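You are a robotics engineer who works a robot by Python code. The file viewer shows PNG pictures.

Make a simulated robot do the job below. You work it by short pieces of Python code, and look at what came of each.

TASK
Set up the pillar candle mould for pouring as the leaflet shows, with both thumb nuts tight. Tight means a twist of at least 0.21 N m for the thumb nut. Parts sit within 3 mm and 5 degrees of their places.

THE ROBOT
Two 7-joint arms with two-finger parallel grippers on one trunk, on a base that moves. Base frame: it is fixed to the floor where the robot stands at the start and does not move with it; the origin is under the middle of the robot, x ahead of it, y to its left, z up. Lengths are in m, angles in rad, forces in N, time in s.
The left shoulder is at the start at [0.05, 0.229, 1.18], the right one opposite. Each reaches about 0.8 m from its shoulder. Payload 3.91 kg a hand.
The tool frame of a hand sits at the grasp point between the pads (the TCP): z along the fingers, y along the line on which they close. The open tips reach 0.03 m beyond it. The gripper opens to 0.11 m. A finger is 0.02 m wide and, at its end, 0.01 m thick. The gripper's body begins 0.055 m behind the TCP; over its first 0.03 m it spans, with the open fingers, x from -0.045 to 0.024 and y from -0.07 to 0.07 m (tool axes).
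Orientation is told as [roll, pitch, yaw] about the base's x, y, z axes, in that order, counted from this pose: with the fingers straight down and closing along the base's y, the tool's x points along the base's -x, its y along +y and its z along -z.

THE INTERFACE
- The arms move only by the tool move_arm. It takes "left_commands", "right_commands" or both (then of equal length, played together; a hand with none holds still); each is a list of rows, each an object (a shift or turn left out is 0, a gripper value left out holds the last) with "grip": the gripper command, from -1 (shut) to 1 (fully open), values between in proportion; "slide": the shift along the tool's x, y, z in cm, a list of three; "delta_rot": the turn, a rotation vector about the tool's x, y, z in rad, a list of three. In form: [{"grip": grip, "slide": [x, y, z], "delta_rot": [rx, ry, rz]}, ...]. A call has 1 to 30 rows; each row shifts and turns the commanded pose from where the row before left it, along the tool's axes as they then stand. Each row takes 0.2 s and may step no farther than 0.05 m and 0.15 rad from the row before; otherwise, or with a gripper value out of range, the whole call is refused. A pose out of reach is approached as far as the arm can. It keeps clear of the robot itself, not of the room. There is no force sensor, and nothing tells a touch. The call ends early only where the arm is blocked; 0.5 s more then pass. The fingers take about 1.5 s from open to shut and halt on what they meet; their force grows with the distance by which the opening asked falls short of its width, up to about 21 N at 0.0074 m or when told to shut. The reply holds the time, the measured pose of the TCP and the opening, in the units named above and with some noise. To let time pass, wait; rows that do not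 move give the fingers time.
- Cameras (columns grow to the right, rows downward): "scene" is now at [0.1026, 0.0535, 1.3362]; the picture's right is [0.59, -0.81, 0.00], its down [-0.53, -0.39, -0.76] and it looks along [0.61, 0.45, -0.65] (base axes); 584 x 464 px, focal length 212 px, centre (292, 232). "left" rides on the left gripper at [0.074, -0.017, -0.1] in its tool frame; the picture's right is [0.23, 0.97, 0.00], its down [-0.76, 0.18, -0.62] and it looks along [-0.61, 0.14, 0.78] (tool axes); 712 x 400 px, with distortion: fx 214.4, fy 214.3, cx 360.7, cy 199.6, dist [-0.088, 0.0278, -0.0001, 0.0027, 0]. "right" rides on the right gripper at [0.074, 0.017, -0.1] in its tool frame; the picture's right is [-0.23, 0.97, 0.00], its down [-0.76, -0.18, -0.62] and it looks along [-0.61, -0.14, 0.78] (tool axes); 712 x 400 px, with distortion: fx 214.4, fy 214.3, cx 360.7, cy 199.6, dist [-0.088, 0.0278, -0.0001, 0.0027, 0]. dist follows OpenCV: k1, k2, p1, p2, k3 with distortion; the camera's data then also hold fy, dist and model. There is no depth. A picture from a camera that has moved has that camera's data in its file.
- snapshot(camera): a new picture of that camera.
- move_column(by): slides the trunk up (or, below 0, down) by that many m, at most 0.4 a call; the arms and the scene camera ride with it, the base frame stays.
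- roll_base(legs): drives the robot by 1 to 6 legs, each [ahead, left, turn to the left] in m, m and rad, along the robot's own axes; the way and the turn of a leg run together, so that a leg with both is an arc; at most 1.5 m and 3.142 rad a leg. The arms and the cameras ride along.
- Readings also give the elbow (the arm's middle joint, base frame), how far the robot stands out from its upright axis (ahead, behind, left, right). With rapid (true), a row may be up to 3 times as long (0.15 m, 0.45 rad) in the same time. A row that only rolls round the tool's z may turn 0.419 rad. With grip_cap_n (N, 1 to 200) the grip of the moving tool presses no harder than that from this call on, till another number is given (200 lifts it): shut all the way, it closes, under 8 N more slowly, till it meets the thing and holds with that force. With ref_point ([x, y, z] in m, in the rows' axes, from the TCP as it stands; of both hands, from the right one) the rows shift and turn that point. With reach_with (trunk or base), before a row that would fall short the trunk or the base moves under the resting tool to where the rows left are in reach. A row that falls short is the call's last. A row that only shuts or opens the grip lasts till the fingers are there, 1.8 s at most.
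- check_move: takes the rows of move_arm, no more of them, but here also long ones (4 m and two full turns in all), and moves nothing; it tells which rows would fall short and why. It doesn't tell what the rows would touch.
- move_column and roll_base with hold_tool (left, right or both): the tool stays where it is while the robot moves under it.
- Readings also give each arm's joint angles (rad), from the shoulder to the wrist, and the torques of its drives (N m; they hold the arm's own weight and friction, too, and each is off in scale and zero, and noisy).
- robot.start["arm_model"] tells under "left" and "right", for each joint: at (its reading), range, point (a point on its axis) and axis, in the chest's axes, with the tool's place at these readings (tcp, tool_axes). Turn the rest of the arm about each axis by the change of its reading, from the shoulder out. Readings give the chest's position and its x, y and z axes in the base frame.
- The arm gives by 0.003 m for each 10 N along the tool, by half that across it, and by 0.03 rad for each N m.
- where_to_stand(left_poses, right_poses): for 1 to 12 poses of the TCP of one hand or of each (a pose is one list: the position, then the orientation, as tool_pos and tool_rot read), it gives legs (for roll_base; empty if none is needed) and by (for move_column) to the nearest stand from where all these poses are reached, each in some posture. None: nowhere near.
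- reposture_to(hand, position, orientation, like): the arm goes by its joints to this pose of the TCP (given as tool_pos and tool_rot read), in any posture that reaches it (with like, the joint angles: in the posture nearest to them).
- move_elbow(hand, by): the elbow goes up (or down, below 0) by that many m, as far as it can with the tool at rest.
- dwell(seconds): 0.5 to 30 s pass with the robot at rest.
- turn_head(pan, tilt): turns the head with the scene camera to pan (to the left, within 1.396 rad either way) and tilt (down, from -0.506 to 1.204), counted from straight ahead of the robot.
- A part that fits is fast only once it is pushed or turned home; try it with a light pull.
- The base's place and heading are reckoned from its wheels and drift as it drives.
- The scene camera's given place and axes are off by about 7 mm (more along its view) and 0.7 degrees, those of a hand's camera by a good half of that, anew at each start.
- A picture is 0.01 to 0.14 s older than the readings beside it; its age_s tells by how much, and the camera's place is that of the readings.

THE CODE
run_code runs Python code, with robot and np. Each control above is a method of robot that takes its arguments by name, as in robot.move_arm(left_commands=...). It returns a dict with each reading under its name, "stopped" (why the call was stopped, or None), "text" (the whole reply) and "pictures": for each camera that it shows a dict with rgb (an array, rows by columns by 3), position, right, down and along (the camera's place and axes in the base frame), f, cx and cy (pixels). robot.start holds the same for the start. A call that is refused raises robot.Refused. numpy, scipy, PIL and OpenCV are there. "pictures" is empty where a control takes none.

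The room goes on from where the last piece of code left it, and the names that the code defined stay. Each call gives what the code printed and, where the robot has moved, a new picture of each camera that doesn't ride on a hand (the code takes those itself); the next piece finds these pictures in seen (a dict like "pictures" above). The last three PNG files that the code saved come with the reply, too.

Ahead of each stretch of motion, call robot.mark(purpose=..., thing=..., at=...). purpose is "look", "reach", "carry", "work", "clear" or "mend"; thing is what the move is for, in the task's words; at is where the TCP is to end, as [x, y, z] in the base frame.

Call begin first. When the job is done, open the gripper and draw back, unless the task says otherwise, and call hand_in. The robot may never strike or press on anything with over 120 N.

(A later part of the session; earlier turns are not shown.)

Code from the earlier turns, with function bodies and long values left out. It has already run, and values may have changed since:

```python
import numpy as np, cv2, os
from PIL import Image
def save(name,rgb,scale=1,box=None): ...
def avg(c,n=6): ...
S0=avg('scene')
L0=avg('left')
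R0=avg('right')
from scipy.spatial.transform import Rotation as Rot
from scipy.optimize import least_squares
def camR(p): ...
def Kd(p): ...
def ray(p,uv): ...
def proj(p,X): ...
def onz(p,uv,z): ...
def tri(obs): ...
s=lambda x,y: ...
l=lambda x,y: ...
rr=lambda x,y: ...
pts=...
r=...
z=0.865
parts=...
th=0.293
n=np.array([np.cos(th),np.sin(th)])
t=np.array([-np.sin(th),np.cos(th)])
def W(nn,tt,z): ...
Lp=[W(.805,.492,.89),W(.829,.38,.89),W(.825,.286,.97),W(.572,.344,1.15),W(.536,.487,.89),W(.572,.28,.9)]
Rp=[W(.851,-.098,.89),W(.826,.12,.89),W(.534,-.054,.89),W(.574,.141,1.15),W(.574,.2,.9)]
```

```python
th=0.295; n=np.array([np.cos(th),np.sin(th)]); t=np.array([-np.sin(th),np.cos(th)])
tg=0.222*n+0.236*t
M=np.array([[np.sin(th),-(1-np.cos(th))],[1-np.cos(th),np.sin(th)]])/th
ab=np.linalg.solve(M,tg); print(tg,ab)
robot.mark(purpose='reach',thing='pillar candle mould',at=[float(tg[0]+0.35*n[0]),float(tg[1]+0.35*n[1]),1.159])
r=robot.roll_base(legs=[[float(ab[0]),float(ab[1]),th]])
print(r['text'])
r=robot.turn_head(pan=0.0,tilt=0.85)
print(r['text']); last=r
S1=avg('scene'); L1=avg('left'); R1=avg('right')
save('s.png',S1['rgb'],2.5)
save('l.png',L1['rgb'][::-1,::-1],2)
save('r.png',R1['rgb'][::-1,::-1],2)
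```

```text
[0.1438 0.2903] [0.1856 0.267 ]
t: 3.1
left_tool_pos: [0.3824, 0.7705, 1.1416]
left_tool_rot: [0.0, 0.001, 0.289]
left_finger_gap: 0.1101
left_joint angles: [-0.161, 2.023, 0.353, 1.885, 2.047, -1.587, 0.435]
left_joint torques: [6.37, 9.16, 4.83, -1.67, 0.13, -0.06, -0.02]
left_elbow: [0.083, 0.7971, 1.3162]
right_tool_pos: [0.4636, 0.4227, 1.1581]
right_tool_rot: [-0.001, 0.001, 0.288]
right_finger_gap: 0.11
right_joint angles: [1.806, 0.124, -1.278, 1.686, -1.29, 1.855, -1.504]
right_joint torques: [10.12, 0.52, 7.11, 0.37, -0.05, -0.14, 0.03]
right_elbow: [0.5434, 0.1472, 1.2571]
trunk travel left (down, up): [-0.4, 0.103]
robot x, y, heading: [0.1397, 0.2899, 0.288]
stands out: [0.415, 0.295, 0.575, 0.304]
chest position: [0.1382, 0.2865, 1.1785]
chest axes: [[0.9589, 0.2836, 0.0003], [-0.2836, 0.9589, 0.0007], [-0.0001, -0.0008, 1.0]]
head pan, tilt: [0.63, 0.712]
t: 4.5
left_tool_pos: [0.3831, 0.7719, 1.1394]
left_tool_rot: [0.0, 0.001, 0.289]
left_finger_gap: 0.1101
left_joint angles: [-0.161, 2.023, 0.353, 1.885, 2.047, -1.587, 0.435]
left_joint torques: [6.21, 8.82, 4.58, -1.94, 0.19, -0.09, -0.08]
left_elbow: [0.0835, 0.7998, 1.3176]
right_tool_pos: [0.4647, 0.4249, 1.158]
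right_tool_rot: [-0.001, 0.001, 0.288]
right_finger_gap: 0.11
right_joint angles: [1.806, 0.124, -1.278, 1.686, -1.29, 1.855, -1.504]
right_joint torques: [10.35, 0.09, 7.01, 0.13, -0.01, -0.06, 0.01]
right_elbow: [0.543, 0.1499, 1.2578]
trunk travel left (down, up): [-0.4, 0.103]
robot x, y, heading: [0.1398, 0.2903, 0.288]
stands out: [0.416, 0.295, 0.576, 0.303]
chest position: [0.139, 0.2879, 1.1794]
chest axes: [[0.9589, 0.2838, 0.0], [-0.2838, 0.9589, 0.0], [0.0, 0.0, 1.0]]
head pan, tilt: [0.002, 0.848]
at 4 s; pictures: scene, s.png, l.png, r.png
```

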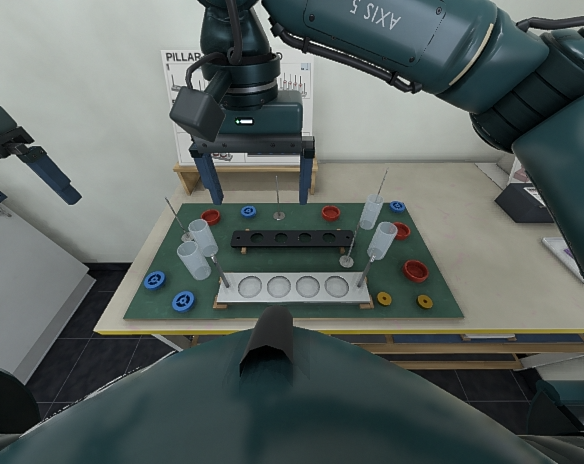

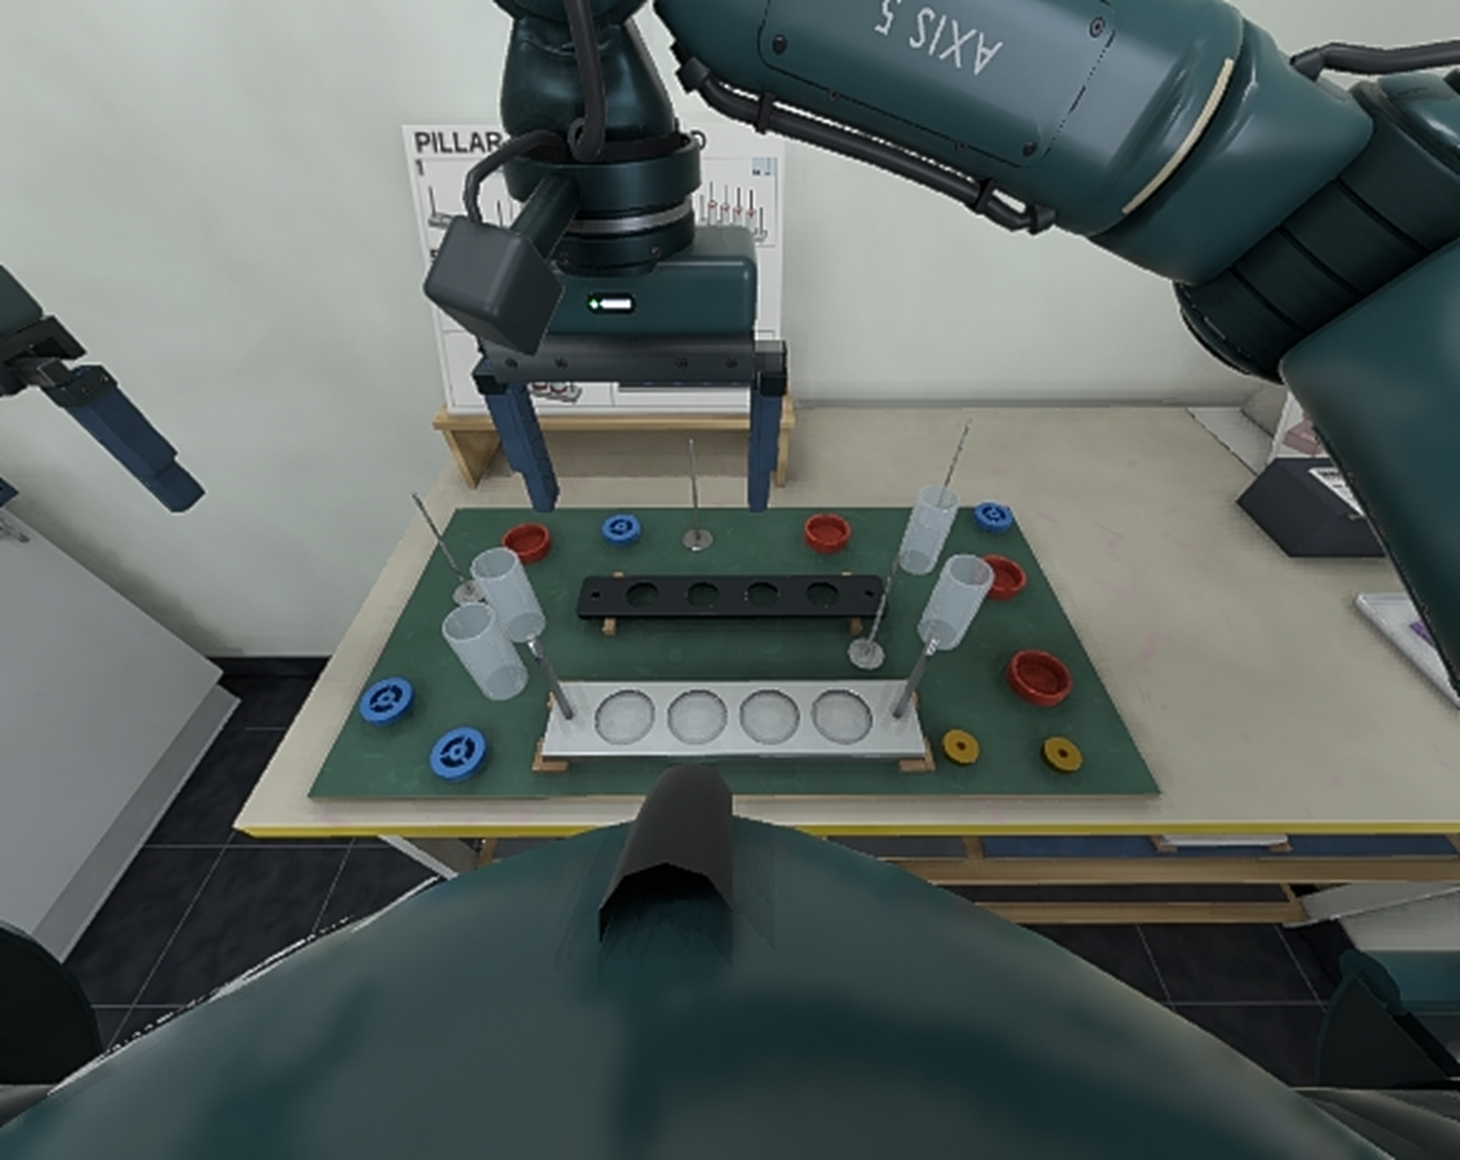

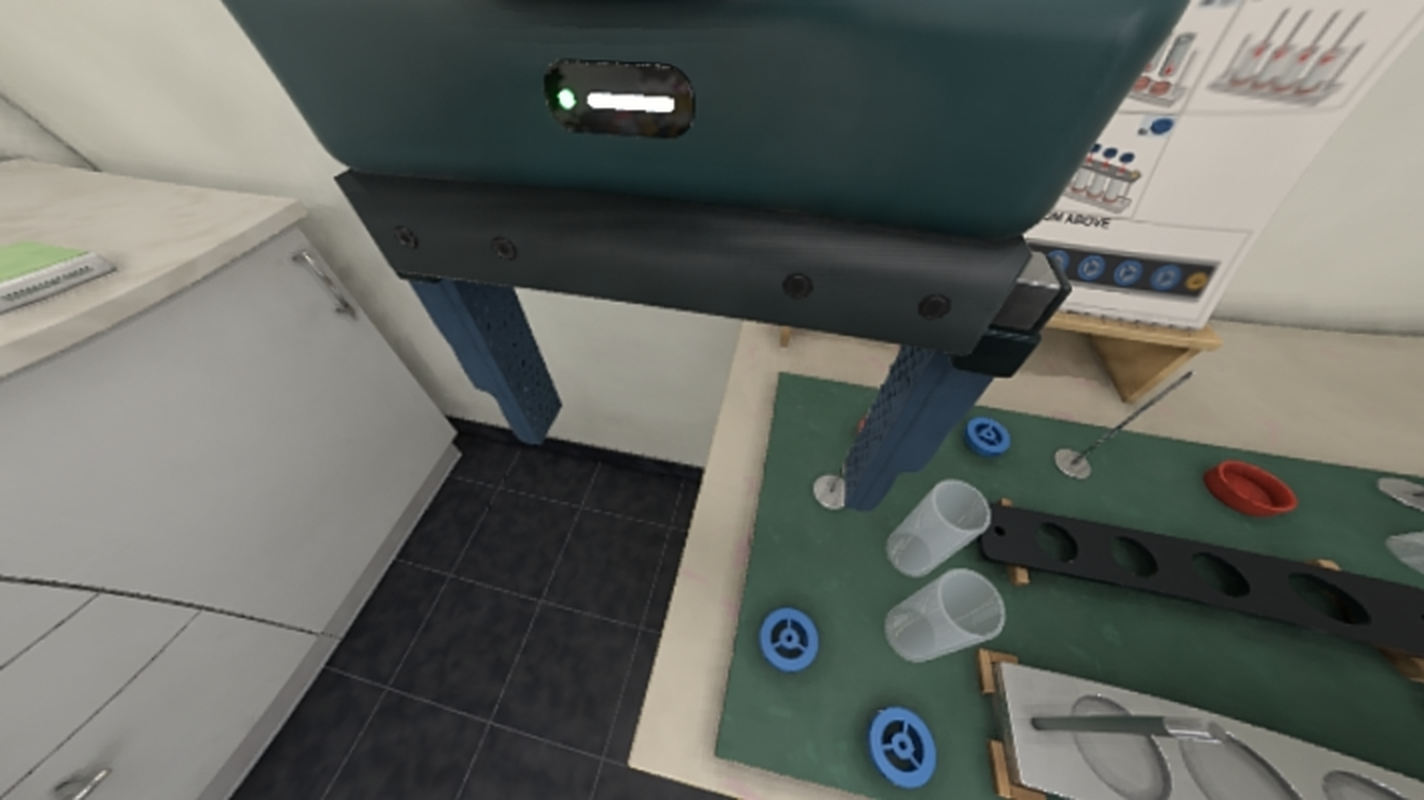

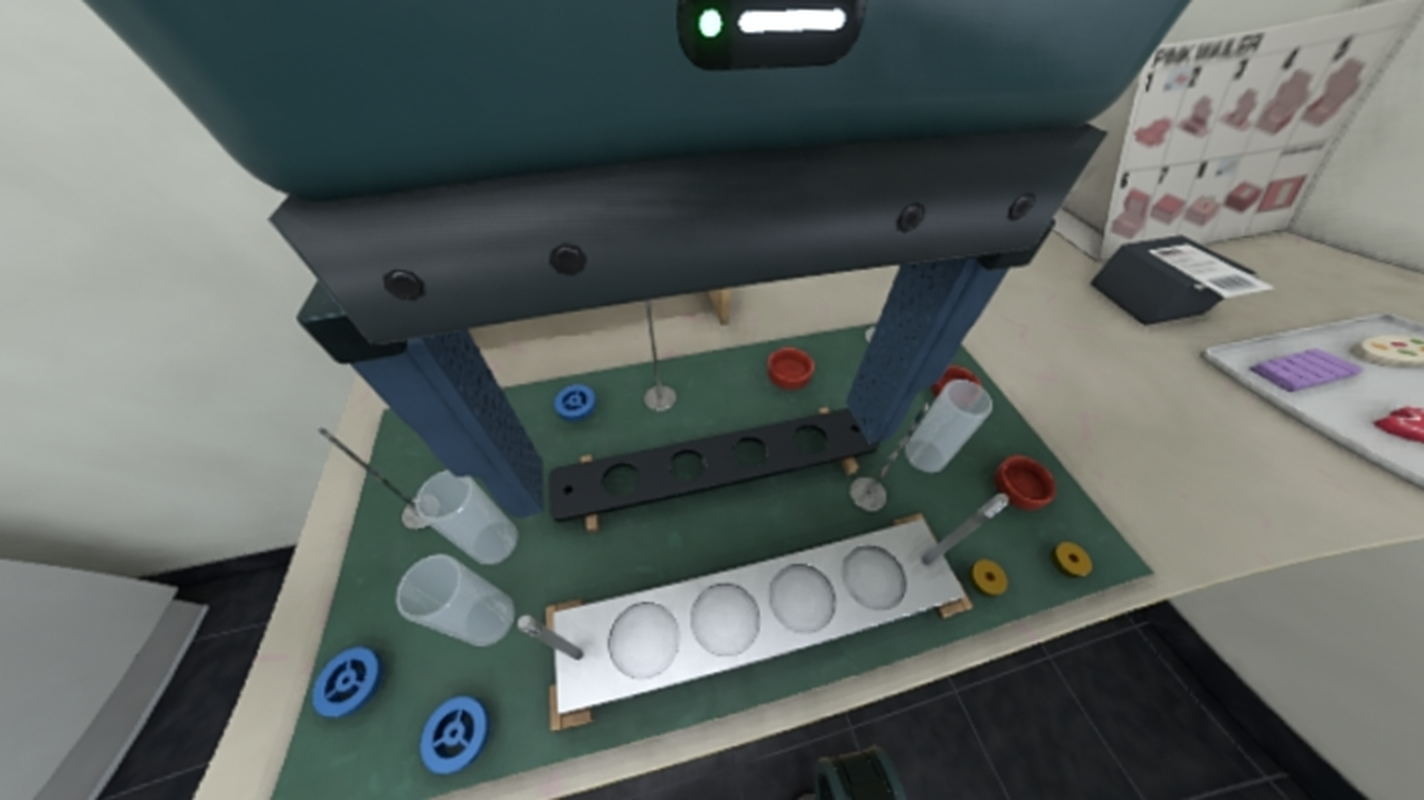

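```python
def T_of(p):
    T=np.eye(4);T[:3,:3]=camR(p);T[:3,3]=p['position'];return T
for a,b in((L0,R0),(L1,R1)):
    print(np.linalg.inv(T_of(a))@T_of(b))
for p in (L0,L1,R0,R1,S1): print({k:v for k,v in p.items() if k in('position','right','down','along')})
save('s.png',S1['rgb'],4.5,(115,160,470,330))
save('l.png',L1['rgb'][::-1,::-1],4,(345,150,712,400))
save('r.png',R1['rgb'][::-1,::-1],3.5,(140,140,590,400))
```

```text
[[ 0.8969 -0.3454 -0.2761 -0.311 ]
 [ 0.3455  0.9371 -0.05   -0.0622]
 [ 0.276  -0.0506  0.9598 -0.0717]
 [ 0.      0.      0.      1.    ]]
[[ 0.8964 -0.3457 -0.2773 -0.3092]
 [ 0.346   0.9369 -0.0497 -0.0635]
 [ 0.277  -0.0515  0.9595 -0.0698]
 [ 0.      0.      0.      1.    ]]
{'position': array([0.2975, 0.3781, 1.2404]), 'right': array([-0.2268,  0.9739,  0.0001]), 'down': array([0.7619, 0.1773, 0.623 ]), 'along': array([ 0.6068,  0.1414, -0.7822])}
{'position': array([0.3165, 0.7341, 1.2429]), 'right': array([-0.495 ,  0.869 ,  0.0013]), 'down': array([0.6802, 0.3865, 0.6229]), 'along': array([ 0.5408,  0.3092, -0.7823])}
{'position': array([0.2772, 0.054 , 1.2577]), 'right': array([ 0.2273,  0.9738, -0.0005]), 'down': array([ 0.7616, -0.1774,  0.6233]), 'along': array([ 0.6069, -0.1421, -0.7819])}
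{'position': array([0.3886, 0.4193, 1.2575]), 'right': array([-0.0585,  0.9983,  0.    ]), 'down': array([0.7806, 0.0458, 0.6235]), 'along': array([ 0.6223,  0.0365, -0.7819])}
{'position': array([0.2474, 0.3199, 1.3242]), 'right': array([ 0.2851, -0.9585,  0.    ]), 'down': array([-0.7193, -0.2139, -0.661 ]), 'along': array([ 0.6335,  0.1884, -0.7504])}
at 4 s; pictures: s.png, l.png, r.png
```

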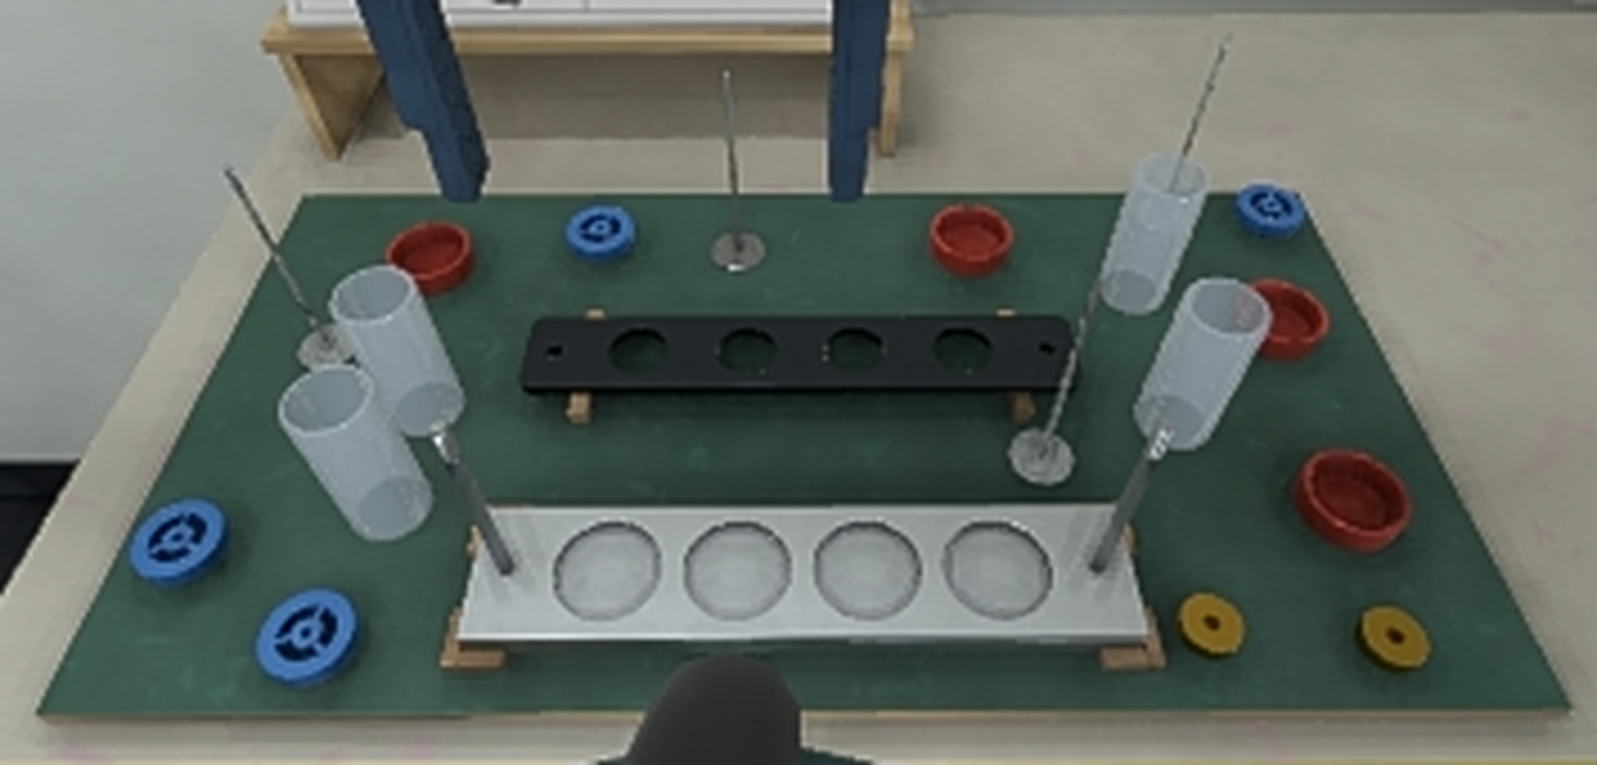

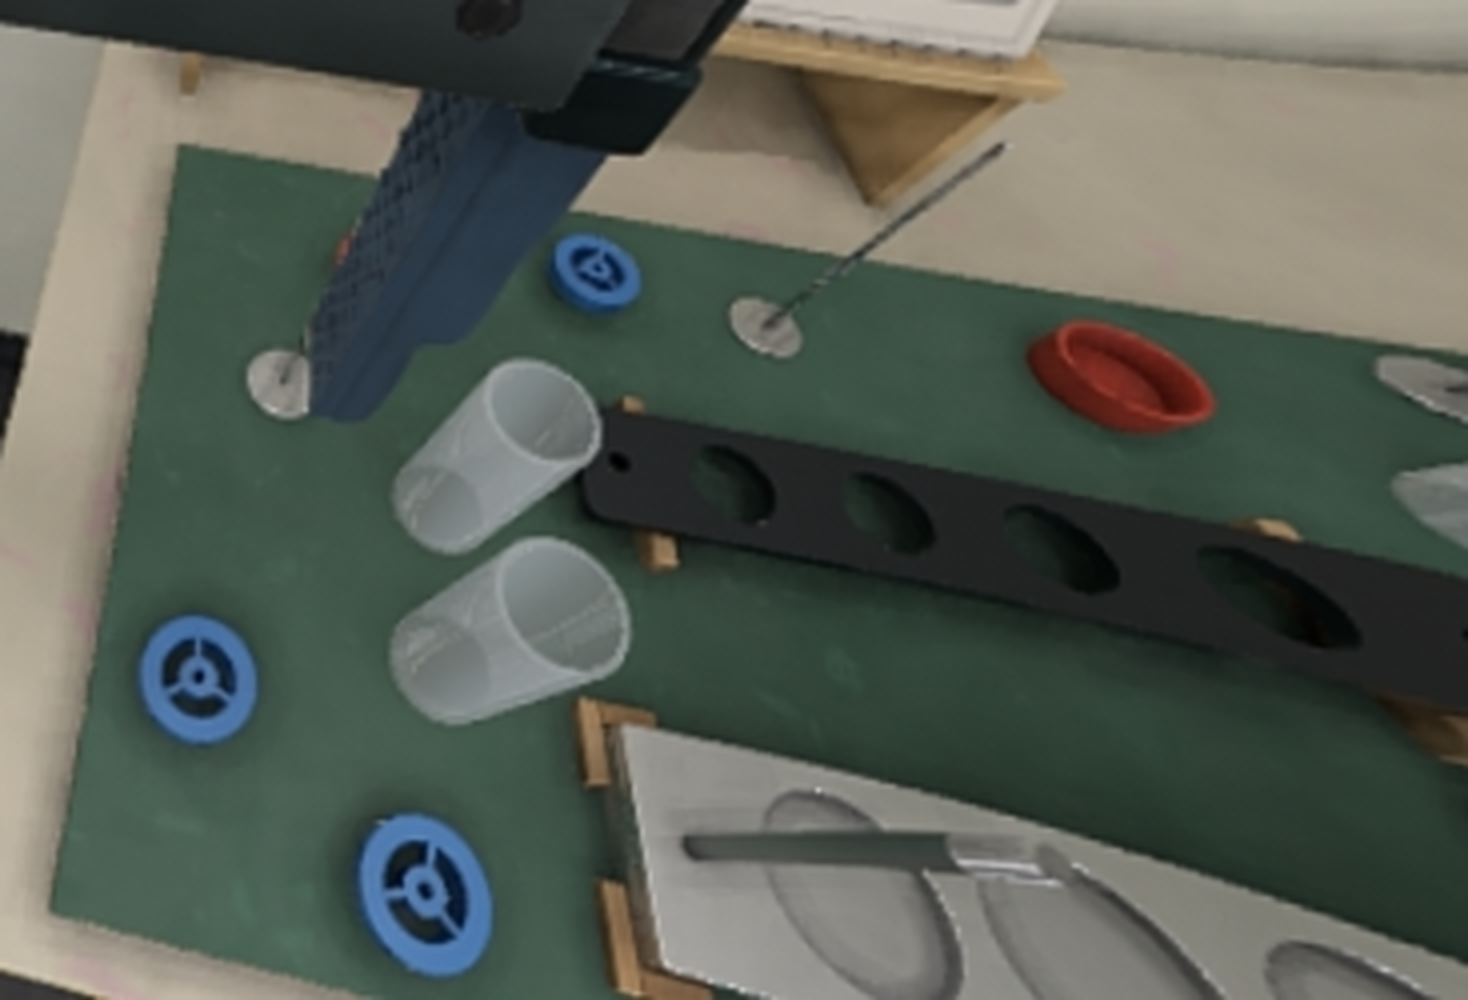

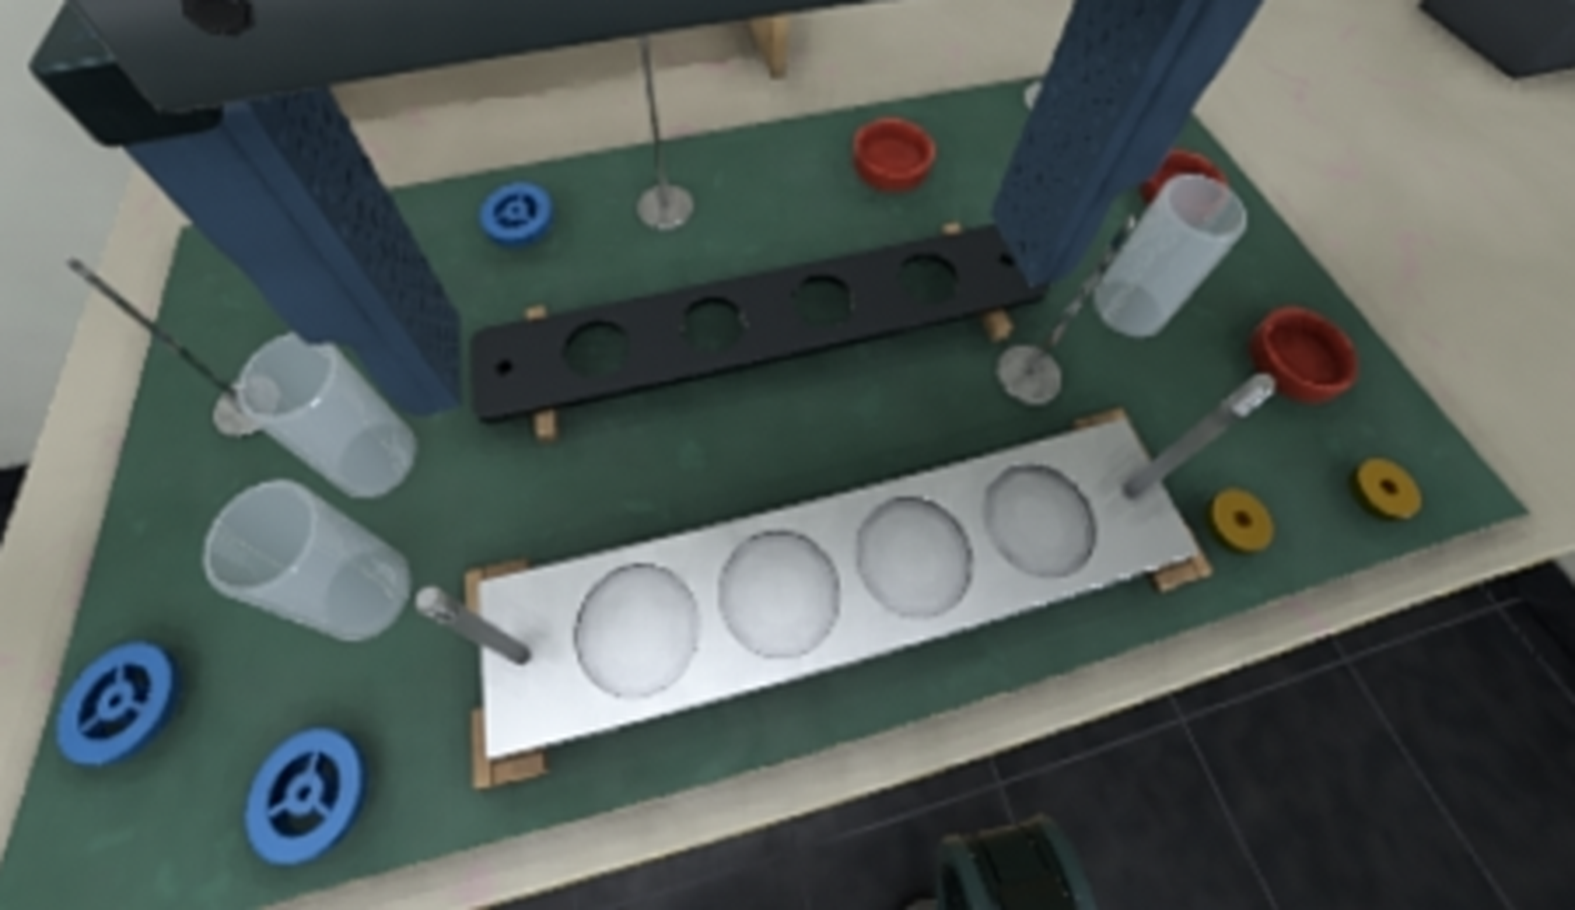

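```python
H0=0.288; O0=np.array([0.1398,0.2903,0.]); RF=Rot.from_euler('z',H0).as_matrix()
def toF(X): return (np.array(X,float)-O0)@RF
def toB(X): return np.array(X,float)@RF.T+O0
def viewF(p,cam,grp=1):
    q=dict(p); R=RF.T@camR(p); q['position']=toF(p['position']); q['right'],q['down'],q['along']=R.T; q['cam']=cam; q['grp']=grp; return q
V={'S0':viewF(S0,'scene',0),'L0':viewF(L0,'left',0),'R0':viewF(R0,'right',0),'S1':viewF(S1,'scene'),'L1':viewF(L1,'left'),'R1':viewF(R1,'right')}
s1=lambda x,y:np.array([115+x/4.5-.5,160+y/4.5-.5])
l1=lambda x,y:np.array([711-(345+x/4-.5),399-(150+y/4-.5)])
r1=lambda x,y:np.array([711-(140+x/3.5-.5),399-(140+y/3.5-.5)])
r0=lambda x,y:np.array([350+x/4-.5,20+y/4-.5])
OBS={'nutA':dict(S0=s(1063,533),L0=l(336,231),S1=s1(1212,623),R1=r1(1243,519)),
'nutB':dict(S0=s(1252,593),L0=l(185,233),R0=r0(221,616),S1=s1(1395,636),R1=r1(1389,487)),
'blue1':dict(S0=s(270,338),L0=l(1182,167),S1=s1(308,633),L1=l1(427,891),R1=r1(303,794)),
'blue2':dict(S0=s(206,257),L0=l(1309,253),S1=s1(179,538),L1=l1(199,677),R1=r1(114,701)),
'blue3':dict(S0=s(653,118),L0=l(937,556),R0=r0(1101,679),S1=s1(601,229),L1=l1(597,269),R1=r1(516,210)),
'blue4':dict(S0=s(1362,230),S1=s1(1272,206)),
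'p1':dict(S0=s(524,353),L0=l(898,239),S1=s1(607,570),R1=r1(636,630)),
'p2':dict(S0=s(634,380),L0=l(774,246),R0=r0(929,366),S1=s1(737,570),R1=r1(779,594)),
'p3':dict(S0=s(750,407),L0=l(649,255),R0=r0(763,438),S1=s1(867,570),R1=r1(914,557)),
'p4':dict(S0=s(871,436),R0=r0(617,504),S1=s1(998,570),R1=r1(1040,520)),
'matFL':dict(S0=s(62,352),L0=l(1429,81),S1=s1(38,713),L1=l1(52,911)),
'matFR':dict(S0=s(1433,716),L0=l(46,183),R0=r0(60,622),S1=s1(1573,708),R1=r1(1529,512)),
'matBL':dict(S0=s(418,53),S1=s1(304,196),L1=l1(179,144),R1=r1(182,227)),
'barL':dict(S0=s(563,195),L0=l(969,445),R0=r0(1195,511),S1=s1(554,351),L1=l1(619,462),R1=r1(504,367)),
'barR':dict(S0=s(1027,290),L0=l(513,469),S1=s1(1047,348),R1=r1(1007,260)),
'wickB':dict(S0=s(776,163),L0=l(808,543),R0=r0(890,719),S1=s1(738,251),L1=l1(766,327),R1=r1(665,206)),
'wickBt':dict(R0=r0(1137,906),S1=s1(727,72),L1=l1(1005,147)),
'wickL':dict(L1=l1(283,384),S1=s1(328,349)),
'wickLt':dict(S1=s1(228,170),R1=r1(72,263),L0=l(1291,608)),
'wickR':dict(S0=s(980,380),S1=s1(1041,456),R1=r1(1029,374)),
'redD':dict(S0=s(1286,474),L0=l(238,352),R0=r0(259,727),S1=s1(1355,492),R1=r1(1307,350)),
'redB':dict(S0=s(1012,186),S1=s1(972,233),R1=r1(894,148),L1=l1(1132,372)),
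'redA':dict(S0=s(497,106),S1=s1(429,251)),
'redC':dict(S0=s(1310,316),S1=s1(1282,312),R0=r0(325,864)),
'plBL':dict(S0=s(449,293),S1=s1(489,506),L1=l1(622,725),R1=r1(479,581)),
'plFL':dict(L0=l(1037,166),S1=s1(459,637),L1=l1(663,966),R1=r1(487,757)),
'plBR':dict(S0=s(1022,421),S1=s1(1118,505),R1=r1(1123,419)),
'plFR':dict(L0=l(390,211),S1=s1(1147,636),R1=r1(1198,555)),
'studLt':dict(S0=s(398,148),S1=s1(438,433),L1=l1(1052,864),R1=r1(429,601)),
'studRt':dict(S0=s(994,263),S1=s1(1165,433),R1=r1(1265,384)),
'tubeL1t':dict(S0=s(341,141),L0=l(1185,392),S1=s1(327,400),L1=l1(563,607),R1=r1(260,539)),
'tubeL2t':dict(S0=s(414,85),S1=s1(375,295),L1=l1(543,412),R1=r1(286,377)),
'tubeR1t':dict(S1=s1(1227,306),R1=r1(1206,205),S0=s(1170,245)),
'tubeR2t':dict(S1=s1(1172,177),S0=s(1190,140)),
}
def corr(v,mount,dp=None,odo=None):
    q=dict(v); R=camR(v); o=np.array(v['position'])
    o=o+R@mount[:3]; R=R@Rot.from_rotvec(mount[3:6]).as_matrix()
    if dp is not None: o=o+dp[:3]; R=Rot.from_rotvec(dp[3:]).as_matrix()@R
    if odo is not None and v['grp']==0:
        Rz=Rot.from_euler('z',odo[2]).as_matrix(); o=Rz@o+[odo[0],odo[1],0]; R=Rz@R
    q['position']=o; q['right'],q['down'],q['along']=R.T; return q
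names=list(OBS); X0=np.array([tri([(V[k],uv) for k,uv in OBS[nm].items()])[0] for nm in names])
cams=['scene','left','right']; vn=list(V)
def unpack(x):
    m=dict(zip(cams,x[:18].reshape(3,6))); odo=x[18:21]; dp=dict(zip(vn,x[21:57].reshape(6,6))); X=x[57:].reshape(-1,3); return m,odo,dp,X
def res(x):
    m,odo,dp,X=unpack(x); C={k:corr(V[k],m[V[k]['cam']],dp[k],odo) for k in vn}; o=[]
    for nm,Xi in zip(names,X):
        for k,uv in OBS[nm].items(): o+=list((proj(C[k],Xi)-uv)/0.35)
    o+=list(m['scene']/([.004,.004,.006]+[.007]*3))+list(m['left']/([.0025]*3+[.004]*3))+list(m['right']/([.0025]*3+[.004]*3))+list(odo/[.01,.01,.02])
    for k in vn:o+=list(dp[k]/([.001]*3+[.001]*3))
    D=dict(zip(names,X))
    for grp in (['p1','p2','p3','p4','plBL','plFL','plBR','plFR'],['matFL','matFR','matBL'],['blue1','blue2','blue3','blue4'],['redA','redB','redC','redD'],['nutA','nutB'],['barL','barR'],['wickB','wickL','wickR'],['tubeL1t','tubeL2t','tubeR1t','tubeR2t'],['studLt','studRt'],['wickBt','wickLt']):
        zs=np.array([D[g][2] for g in grp]); o+=list((zs-zs.mean())/.0003)
    return np.array(o)
sol=least_squares(res,np.r_[np.zeros(57),X0.ravel()],loss='soft_l1',x_scale=0.01)
m,odo,dp,X=unpack(sol.x); print(m,odo,np.sqrt(np.mean(sol.fun**2)))
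C={k:corr(V[k],m[V[k]['cam']],dp[k],odo) for k in vn}; D0=dict(zip(names,X))
for nm in names: print(nm,D0[nm],{k:np.round(proj(C[k],D0[nm])-uv,1).tolist() for k,uv in OBS[nm].items()})
```

```text
{'scene': array([ 0.0091, -0.0027, -0.0042,  0.0015, -0.0026,  0.0029]), 'left': array([ 0.0003, -0.0005, -0.0051, -0.004 ,  0.0011,  0.0024]), 'right': array([ 0.004 , -0.0017,  0.0026, -0.0005,  0.0009,  0.004 ])} [-0.0068 -0.0063 -0.0024] 0.6155886447209701
nutA [ 0.3171 -0.2163  0.8717] {'S0': [0.1, 0.0], 'L0': [0.1, -0.2], 'S1': [0.1, -0.2], 'R1': [0.0, -0.0]}
nutB [ 0.3104 -0.305   0.8717] {'S0': [0.2, -0.1], 'L0': [0.1, -0.2], 'R0': [0.2, -0.2], 'S1': [0.1, -0.2], 'R1': [-0.1, 0.1]}
blue1 [0.3115 0.2348 0.873 ] {'S0': [0.2, 0.1], 'L0': [0.0, -0.1], 'S1': [-0.1, -0.1], 'L1': [0.1, -0.0], 'R1': [-0.1, 0.0]}
blue2 [0.3641 0.3218 0.8729] {'S0': [0.1, -0.2], 'L0': [0.3, -0.1], 'S1': [-0.1, -0.0], 'L1': [-0.1, 0.0], 'R1': [-0.2, 0.0]}
blue3 [0.6055 0.1294 0.8729] {'S0': [0.2, -0.1], 'L0': [0.1, 0.4], 'R0': [-0.0, -0.1], 'S1': [0.0, -0.0], 'L1': [-0.0, -0.1], 'R1': [0.1, -0.2]}
blue4 [ 0.6272 -0.347   0.8729] {'S0': [-0.0, -0.2], 'S1': [0.1, 0.1]}
p1 [0.3431 0.0894 0.8766] {'S0': [0.1, 0.3], 'L0': [0.3, 0.1], 'S1': [0.1, 0.1], 'R1': [-0.1, 0.0]}
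p2 [0.3429 0.0228 0.8767] {'S0': [-0.1, 0.2], 'L0': [0.0, 0.1], 'R0': [-0.2, 0.1], 'S1': [-0.1, 0.1], 'R1': [0.2, -0.0]}
p3 [ 0.3432 -0.0445  0.8766] {'S0': [-0.0, 0.4], 'L0': [0.2, -0.1], 'R0': [0.0, 0.2], 'S1': [0.0, -0.0], 'R1': [-0.1, 0.0]}
p4 [ 0.3437 -0.1116  0.8766] {'S0': [0.1, 0.4], 'R0': [-0.1, -0.1], 'S1': [-0.2, -0.2], 'R1': [-0.0, 0.0]}
matFL [0.278  0.362  0.8556] {'S0': [-0.2, -0.4], 'L0': [-0.1, 0.0], 'S1': [0.0, 0.2], 'L1': [0.0, 0.0]}
matFR [ 0.2808 -0.3859  0.8556] {'S0': [-0.2, 0.0], 'L0': [-0.2, -0.1], 'R0': [-0.4, 0.1], 'S1': [-0.3, -0.2], 'R1': [0.0, -0.0]}
matBL [0.6611 0.3635 0.8556] {'S0': [-0.2, -0.0], 'S1': [0.1, 0.0], 'L1': [-0.1, 0.0], 'R1': [0.0, 0.1]}
barL [0.4907 0.141  0.8769] {'S0': [0.2, 0.1], 'L0': [0.1, -0.0], 'R0': [0.2, -0.1], 'S1': [0.4, -0.0], 'L1': [-0.0, 0.0], 'R1': [0.0, 0.1]}
barR [ 0.4919 -0.1629  0.877 ] {'S0': [0.3, -0.0], 'L0': [0.0, -0.2], 'S1': [0.2, 0.1], 'R1': [0.3, -0.0]}
wickB [0.5969 0.0329 0.8598] {'S0': [0.3, 0.1], 'L0': [0.1, -0.0], 'R0': [0.1, 0.1], 'S1': [0.3, -0.1], 'L1': [0.1, -0.1], 'R1': [0.0, -0.1]}
wickBt [0.5968 0.0337 1.0056] {'R0': [-0.1, -0.2], 'S1': [-0.3, 0.1], 'L1': [-0.1, 0.3]}
wickL [0.5075 0.2939 0.8598] {'L1': [-0.0, -0.1], 'S1': [-0.0, -0.1]}
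wickLt [0.5069 0.2919 1.0057] {'S1': [0.1, 0.3], 'R1': [0.2, 0.1], 'L0': [-0.2, -0.0]}
wickR [ 0.4243 -0.1508  0.8598] {'S0': [-0.1, 0.0], 'S1': [0.0, -0.0], 'R1': [-0.0, 0.0]}
redD [ 0.3902 -0.3142  0.874 ] {'S0': [-0.1, 0.1], 'L0': [-0.3, 0.7], 'R0': [0.5, 0.1], 'S1': [-0.1, 0.2], 'R1': [-0.3, -0.1]}
redB [ 0.5988 -0.1304  0.8743] {'S0': [0.1, 0.3], 'S1': [0.4, -0.0], 'R1': [-0.2, -0.1], 'L1': [0.4, -0.0]}
redA [0.5821 0.2434 0.8742] {'S0': [-0.1, -0.2], 'S1': [0.1, 0.0]}
redC [ 0.5239 -0.3194  0.8742] {'S0': [-0.2, 0.1], 'S1': [0.1, 0.1], 'R0': [0.1, 0.4]}
plBL [0.3796 0.1586 0.8766] {'S0': [0.2, -0.4], 'S1': [-0.1, 0.6], 'L1': [-0.1, 0.4], 'R1': [-0.0, -0.3]}
plFL [0.3078 0.1582 0.8764] {'L0': [0.1, 0.7], 'S1': [-0.2, -0.1], 'L1': [-0.3, 0.0], 'R1': [0.0, -0.3]}
plBR [ 0.381  -0.1813  0.8765] {'S0': [-0.2, 0.1], 'S1': [-0.3, 0.1], 'R1': [-0.3, 0.4]}
plFR [ 0.3076 -0.1798  0.8765] {'L0': [-0.4, 0.3], 'S1': [-0.1, 0.1], 'R1': [0.2, -0.1]}
studLt [0.343  0.1406 1.0014] {'S0': [0.0, -0.5], 'S1': [0.2, -0.6], 'L1': [0.1, -0.2], 'R1': [-0.0, -0.1]}
studRt [ 0.344  -0.1629  1.0014] {'S0': [-0.1, 0.2], 'S1': [0.1, -1.3], 'R1': [0.0, -0.2]}
tubeL1t [0.3913 0.2201 0.9584] {'S0': [-0.1, 0.3], 'L0': [-0.2, -0.2], 'S1': [-0.3, 0.0], 'L1': [-0.1, -0.0], 'R1': [0.1, 0.5]}
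tubeL2t [0.4612 0.218  0.9583] {'S0': [-0.5, 0.1], 'S1': [-0.5, 0.1], 'L1': [-0.1, -0.1], 'R1': [-0.2, 0.4]}
tubeR1t [ 0.4515 -0.2351  0.9584] {'S1': [0.2, 0.2], 'R1': [0.4, -0.2], 'S0': [0.3, -1.0]}
tubeR2t [ 0.5564 -0.2327  0.9583] {'S1': [0.0, 0.2], 'S0': [0.0, -0.7]}
at 4 s; pictures: none, as the robot has not moved
```

```python
from PIL import ImageDraw
RD=np.diag([-1.,1,-1])
def toolR(rpy): return Rot.from_euler('xyz',rpy).as_matrix()@RD
# nominal camera in tool frame
def nomcam(side):
    sg=1 if side=='left' else -1
    return np.array([0.074,-0.017*sg,-0.1])
for side,p,rd in (('left',L0,robot.start),('right',R0,robot.start),('left',L1,last),('right',R1,last)):
    Rt=toolR(rd[side+'_tool_rot']); print(side,(np.array(p['position'])-rd[side+'_tool_pos'])@Rt, (Rt.T@camR(p)).T.ravel())
def mk(side):
    sg=1 if side=='left' else -1
    right=np.array([0.2272*sg,0.9738,0]); along=np.array([-0.6069,0.1416*sg,0.7820]); down=np.cross(along,right)
    p=dict(L0 if side=='left' else R0); p.update(position=nomcam(side),right=right,down=down,along=along,grp=1,cam=side); return p
TC={sd:mk(sd) for sd in('left','right')}
def overlay(name,p,curves,box=None,scale=4,gamma=1.0,rgb=None,pts=None,flip=None):
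    rgb=p['rgb'] if rgb is None else rgb
    if gamma!=1: rgb=(255*(rgb/255.)**gamma).astype(np.uint8)
    h,w=rgb.shape[:2]
    if flip is None: flip=(w==712)
    f=(lambda uv:np.array([w-1,h-1])-uv) if flip else (lambda uv:uv)
    if flip: rgb=rgb[::-1,::-1]
    box=box or (0,0,w,h)
    im=Image.fromarray(rgb).crop(box); im=im.resize((int(im.width*scale),int(im.height*scale)),Image.BICUBIC); d=ImageDraw.Draw(im)
    g=lambda uv:(f(uv)+.5-box[:2])*scale
    cols=['yellow','cyan','magenta','lime','orange','white']
    for i,c in enumerate(curves):
        uv=g(proj(p,np.array(c).reshape(-1,3)))
        if len(uv)==1: d.ellipse([*(uv[0]-2),*(uv[0]+2)],outline=cols[i%6])
        else: d.line([tuple(a) for a in uv],fill=cols[i%6],width=1)
    if pts is not None:
        for a in g(np.array(pts).reshape(-1,2)): d.ellipse([*(a-1),*(a+1)],fill='red')
    if name: im.save(name)
    return im
def seg(a,b,k=8): return np.linspace(a,b,k)
def fing(gap):
    o=[]
    for sg in(1,-1):
        y=sg*gap/2; y2=y+sg*0.01
        o.append(np.vstack([seg([.01,y,-.05],[.01,y,.03]),seg([.01,y,.03],[-.01,y,.03]),seg([-.01,y,.03],[-.01,y,-.05])]))
        o.append(np.vstack([seg([.01,y,.03],[.01,y2,.03]),seg([.01,y2,.03],[.01,y2,0])]))
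    return o
overlay('l.png',corr(TC['left'],m['left']),fing(.11),(190,120,540,270),4.4,0.6,rgb=L1['rgb'])
overlay('r.png',corr(TC['right'],m['right']),fing(.11),(170,120,520,270),4.4,0.6,rgb=R0['rgb'])
```

```text
left [ 0.0737 -0.015  -0.1017] [ 0.2258  0.9742  0.0003 -0.7608  0.1766 -0.6245 -0.6085  0.1408  0.781 ]
right [ 0.0729  0.0161 -0.0986] [-0.2273  0.9738  0.0013 -0.7609 -0.1768 -0.6243 -0.6077 -0.1429  0.7812]
left [ 0.0747 -0.0173 -0.1034] [ 0.2268  0.9739 -0.0011 -0.7615  0.1766 -0.6237 -0.6072  0.1423  0.7817]
right [ 0.0747  0.0161 -0.0994] [-0.2274  0.9738 -0.0012 -0.7608 -0.1784 -0.624  -0.6079 -0.141   0.7814]
at 4 s; pictures: l.png, r.png
```

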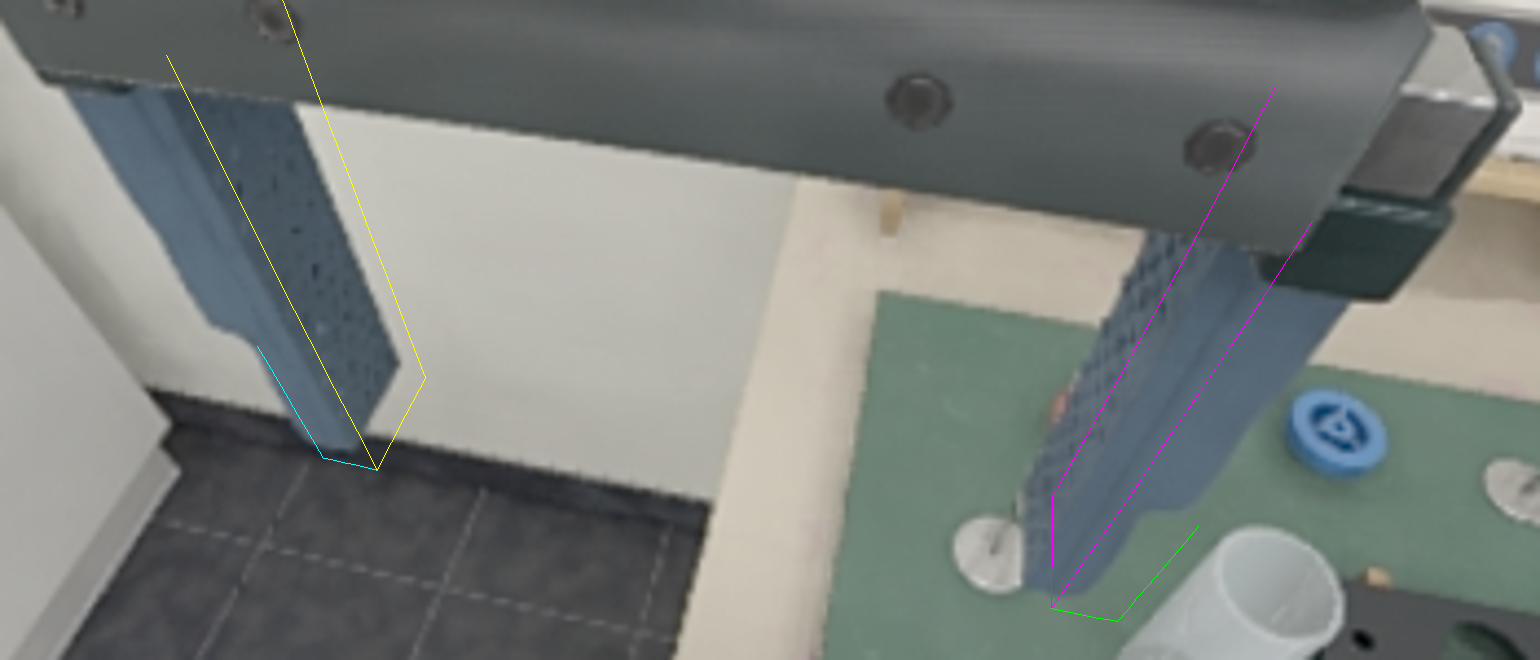

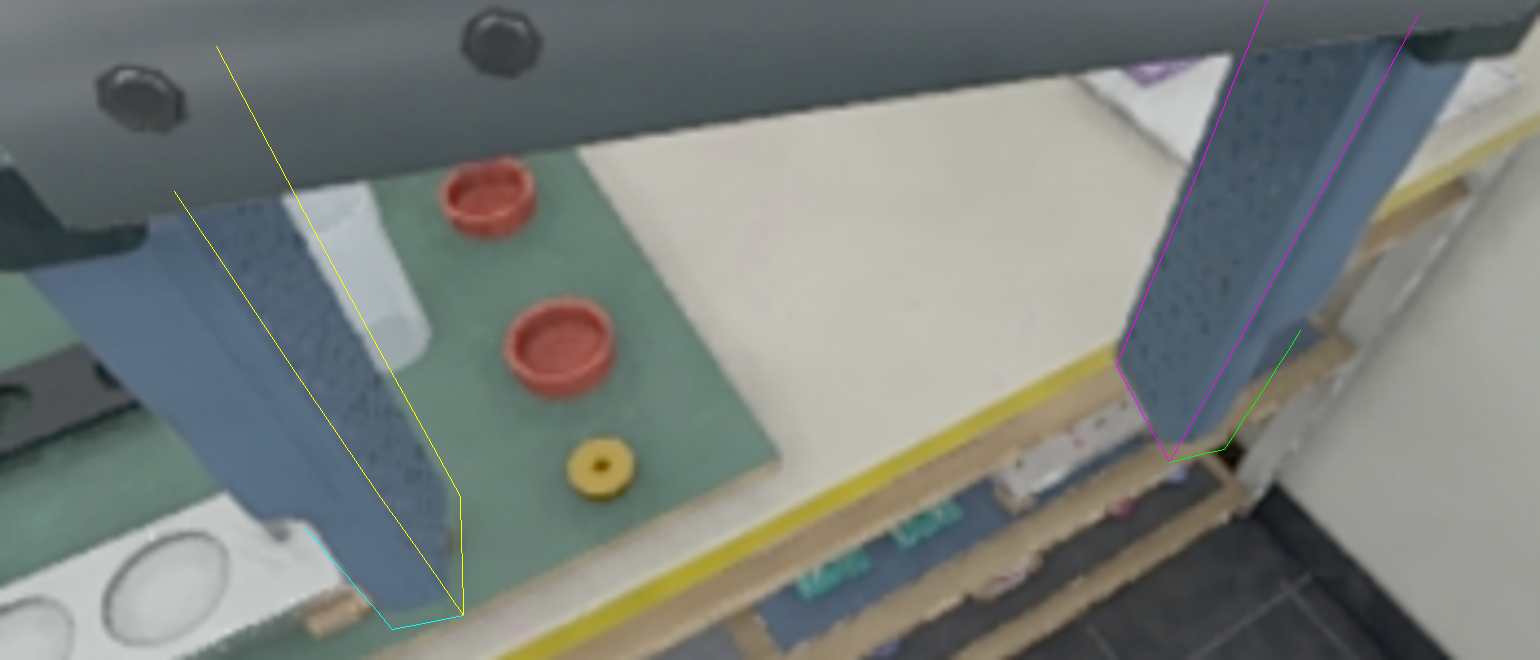

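```python
def crops(name,items,scale=10,gamma=0.6,half=(18,18),cols=4):
    ims=[]
    for rgb,(u,v) in items:
        b=(u-half[0],v-half[1],u+half[0],v+half[1])
        im=Image.fromarray((255*(rgb/255.)**gamma).astype(np.uint8)).crop(b).resize((2*half[0]*scale,2*half[1]*scale),Image.BICUBIC)
        d=ImageDraw.Draw(im); d.text((3,3),str((u,v)),fill='yellow')
        ims.append(im)
    w,h=ims[0].size; rows=(len(ims)+cols-1)//cols
    out=Image.new('RGB',(w*cols,h*rows))
    for i,im in enumerate(ims): out.paste(im,((i%cols)*w,(i//cols)*h))
    out.save(name)
Lf=L1['rgb'][::-1,::-1]; Rf=R0['rgb'][::-1,::-1]; Lf0=L0['rgb'][::-1,::-1]; Rf1=R1['rgb'][::-1,::-1]
crops('l.png',[(Lf,(270,210)),(Lf0,(270,210)),(Lf,(428,243)),(Lf0,(428,243)),(Lf,(202,118)),(Lf,(252,124)),(Lf,(399,143)),(Lf,(467,153)),(Lf,(170,90)),(Lf,(512,120)),(Lf,(283,49)),(Lf,(487,172))])
crops('r.png',[(Rf,(266,245)),(Rf1,(266,245)),(Rf,(434,210)),(Rf1,(434,210)),(Rf,(202,142)),(Rf,(284,129)),(Rf,(455,108)),(Rf,(511,103)),(Rf,(140,106)),(Rf,(548,66)),(Rf,(355,18)),(Rf,(187,168))])
save('s.png',S1['rgb'],8,(160,85,330,215))
```

```text
at 4 s; pictures: l.png, r.png, s.png
```

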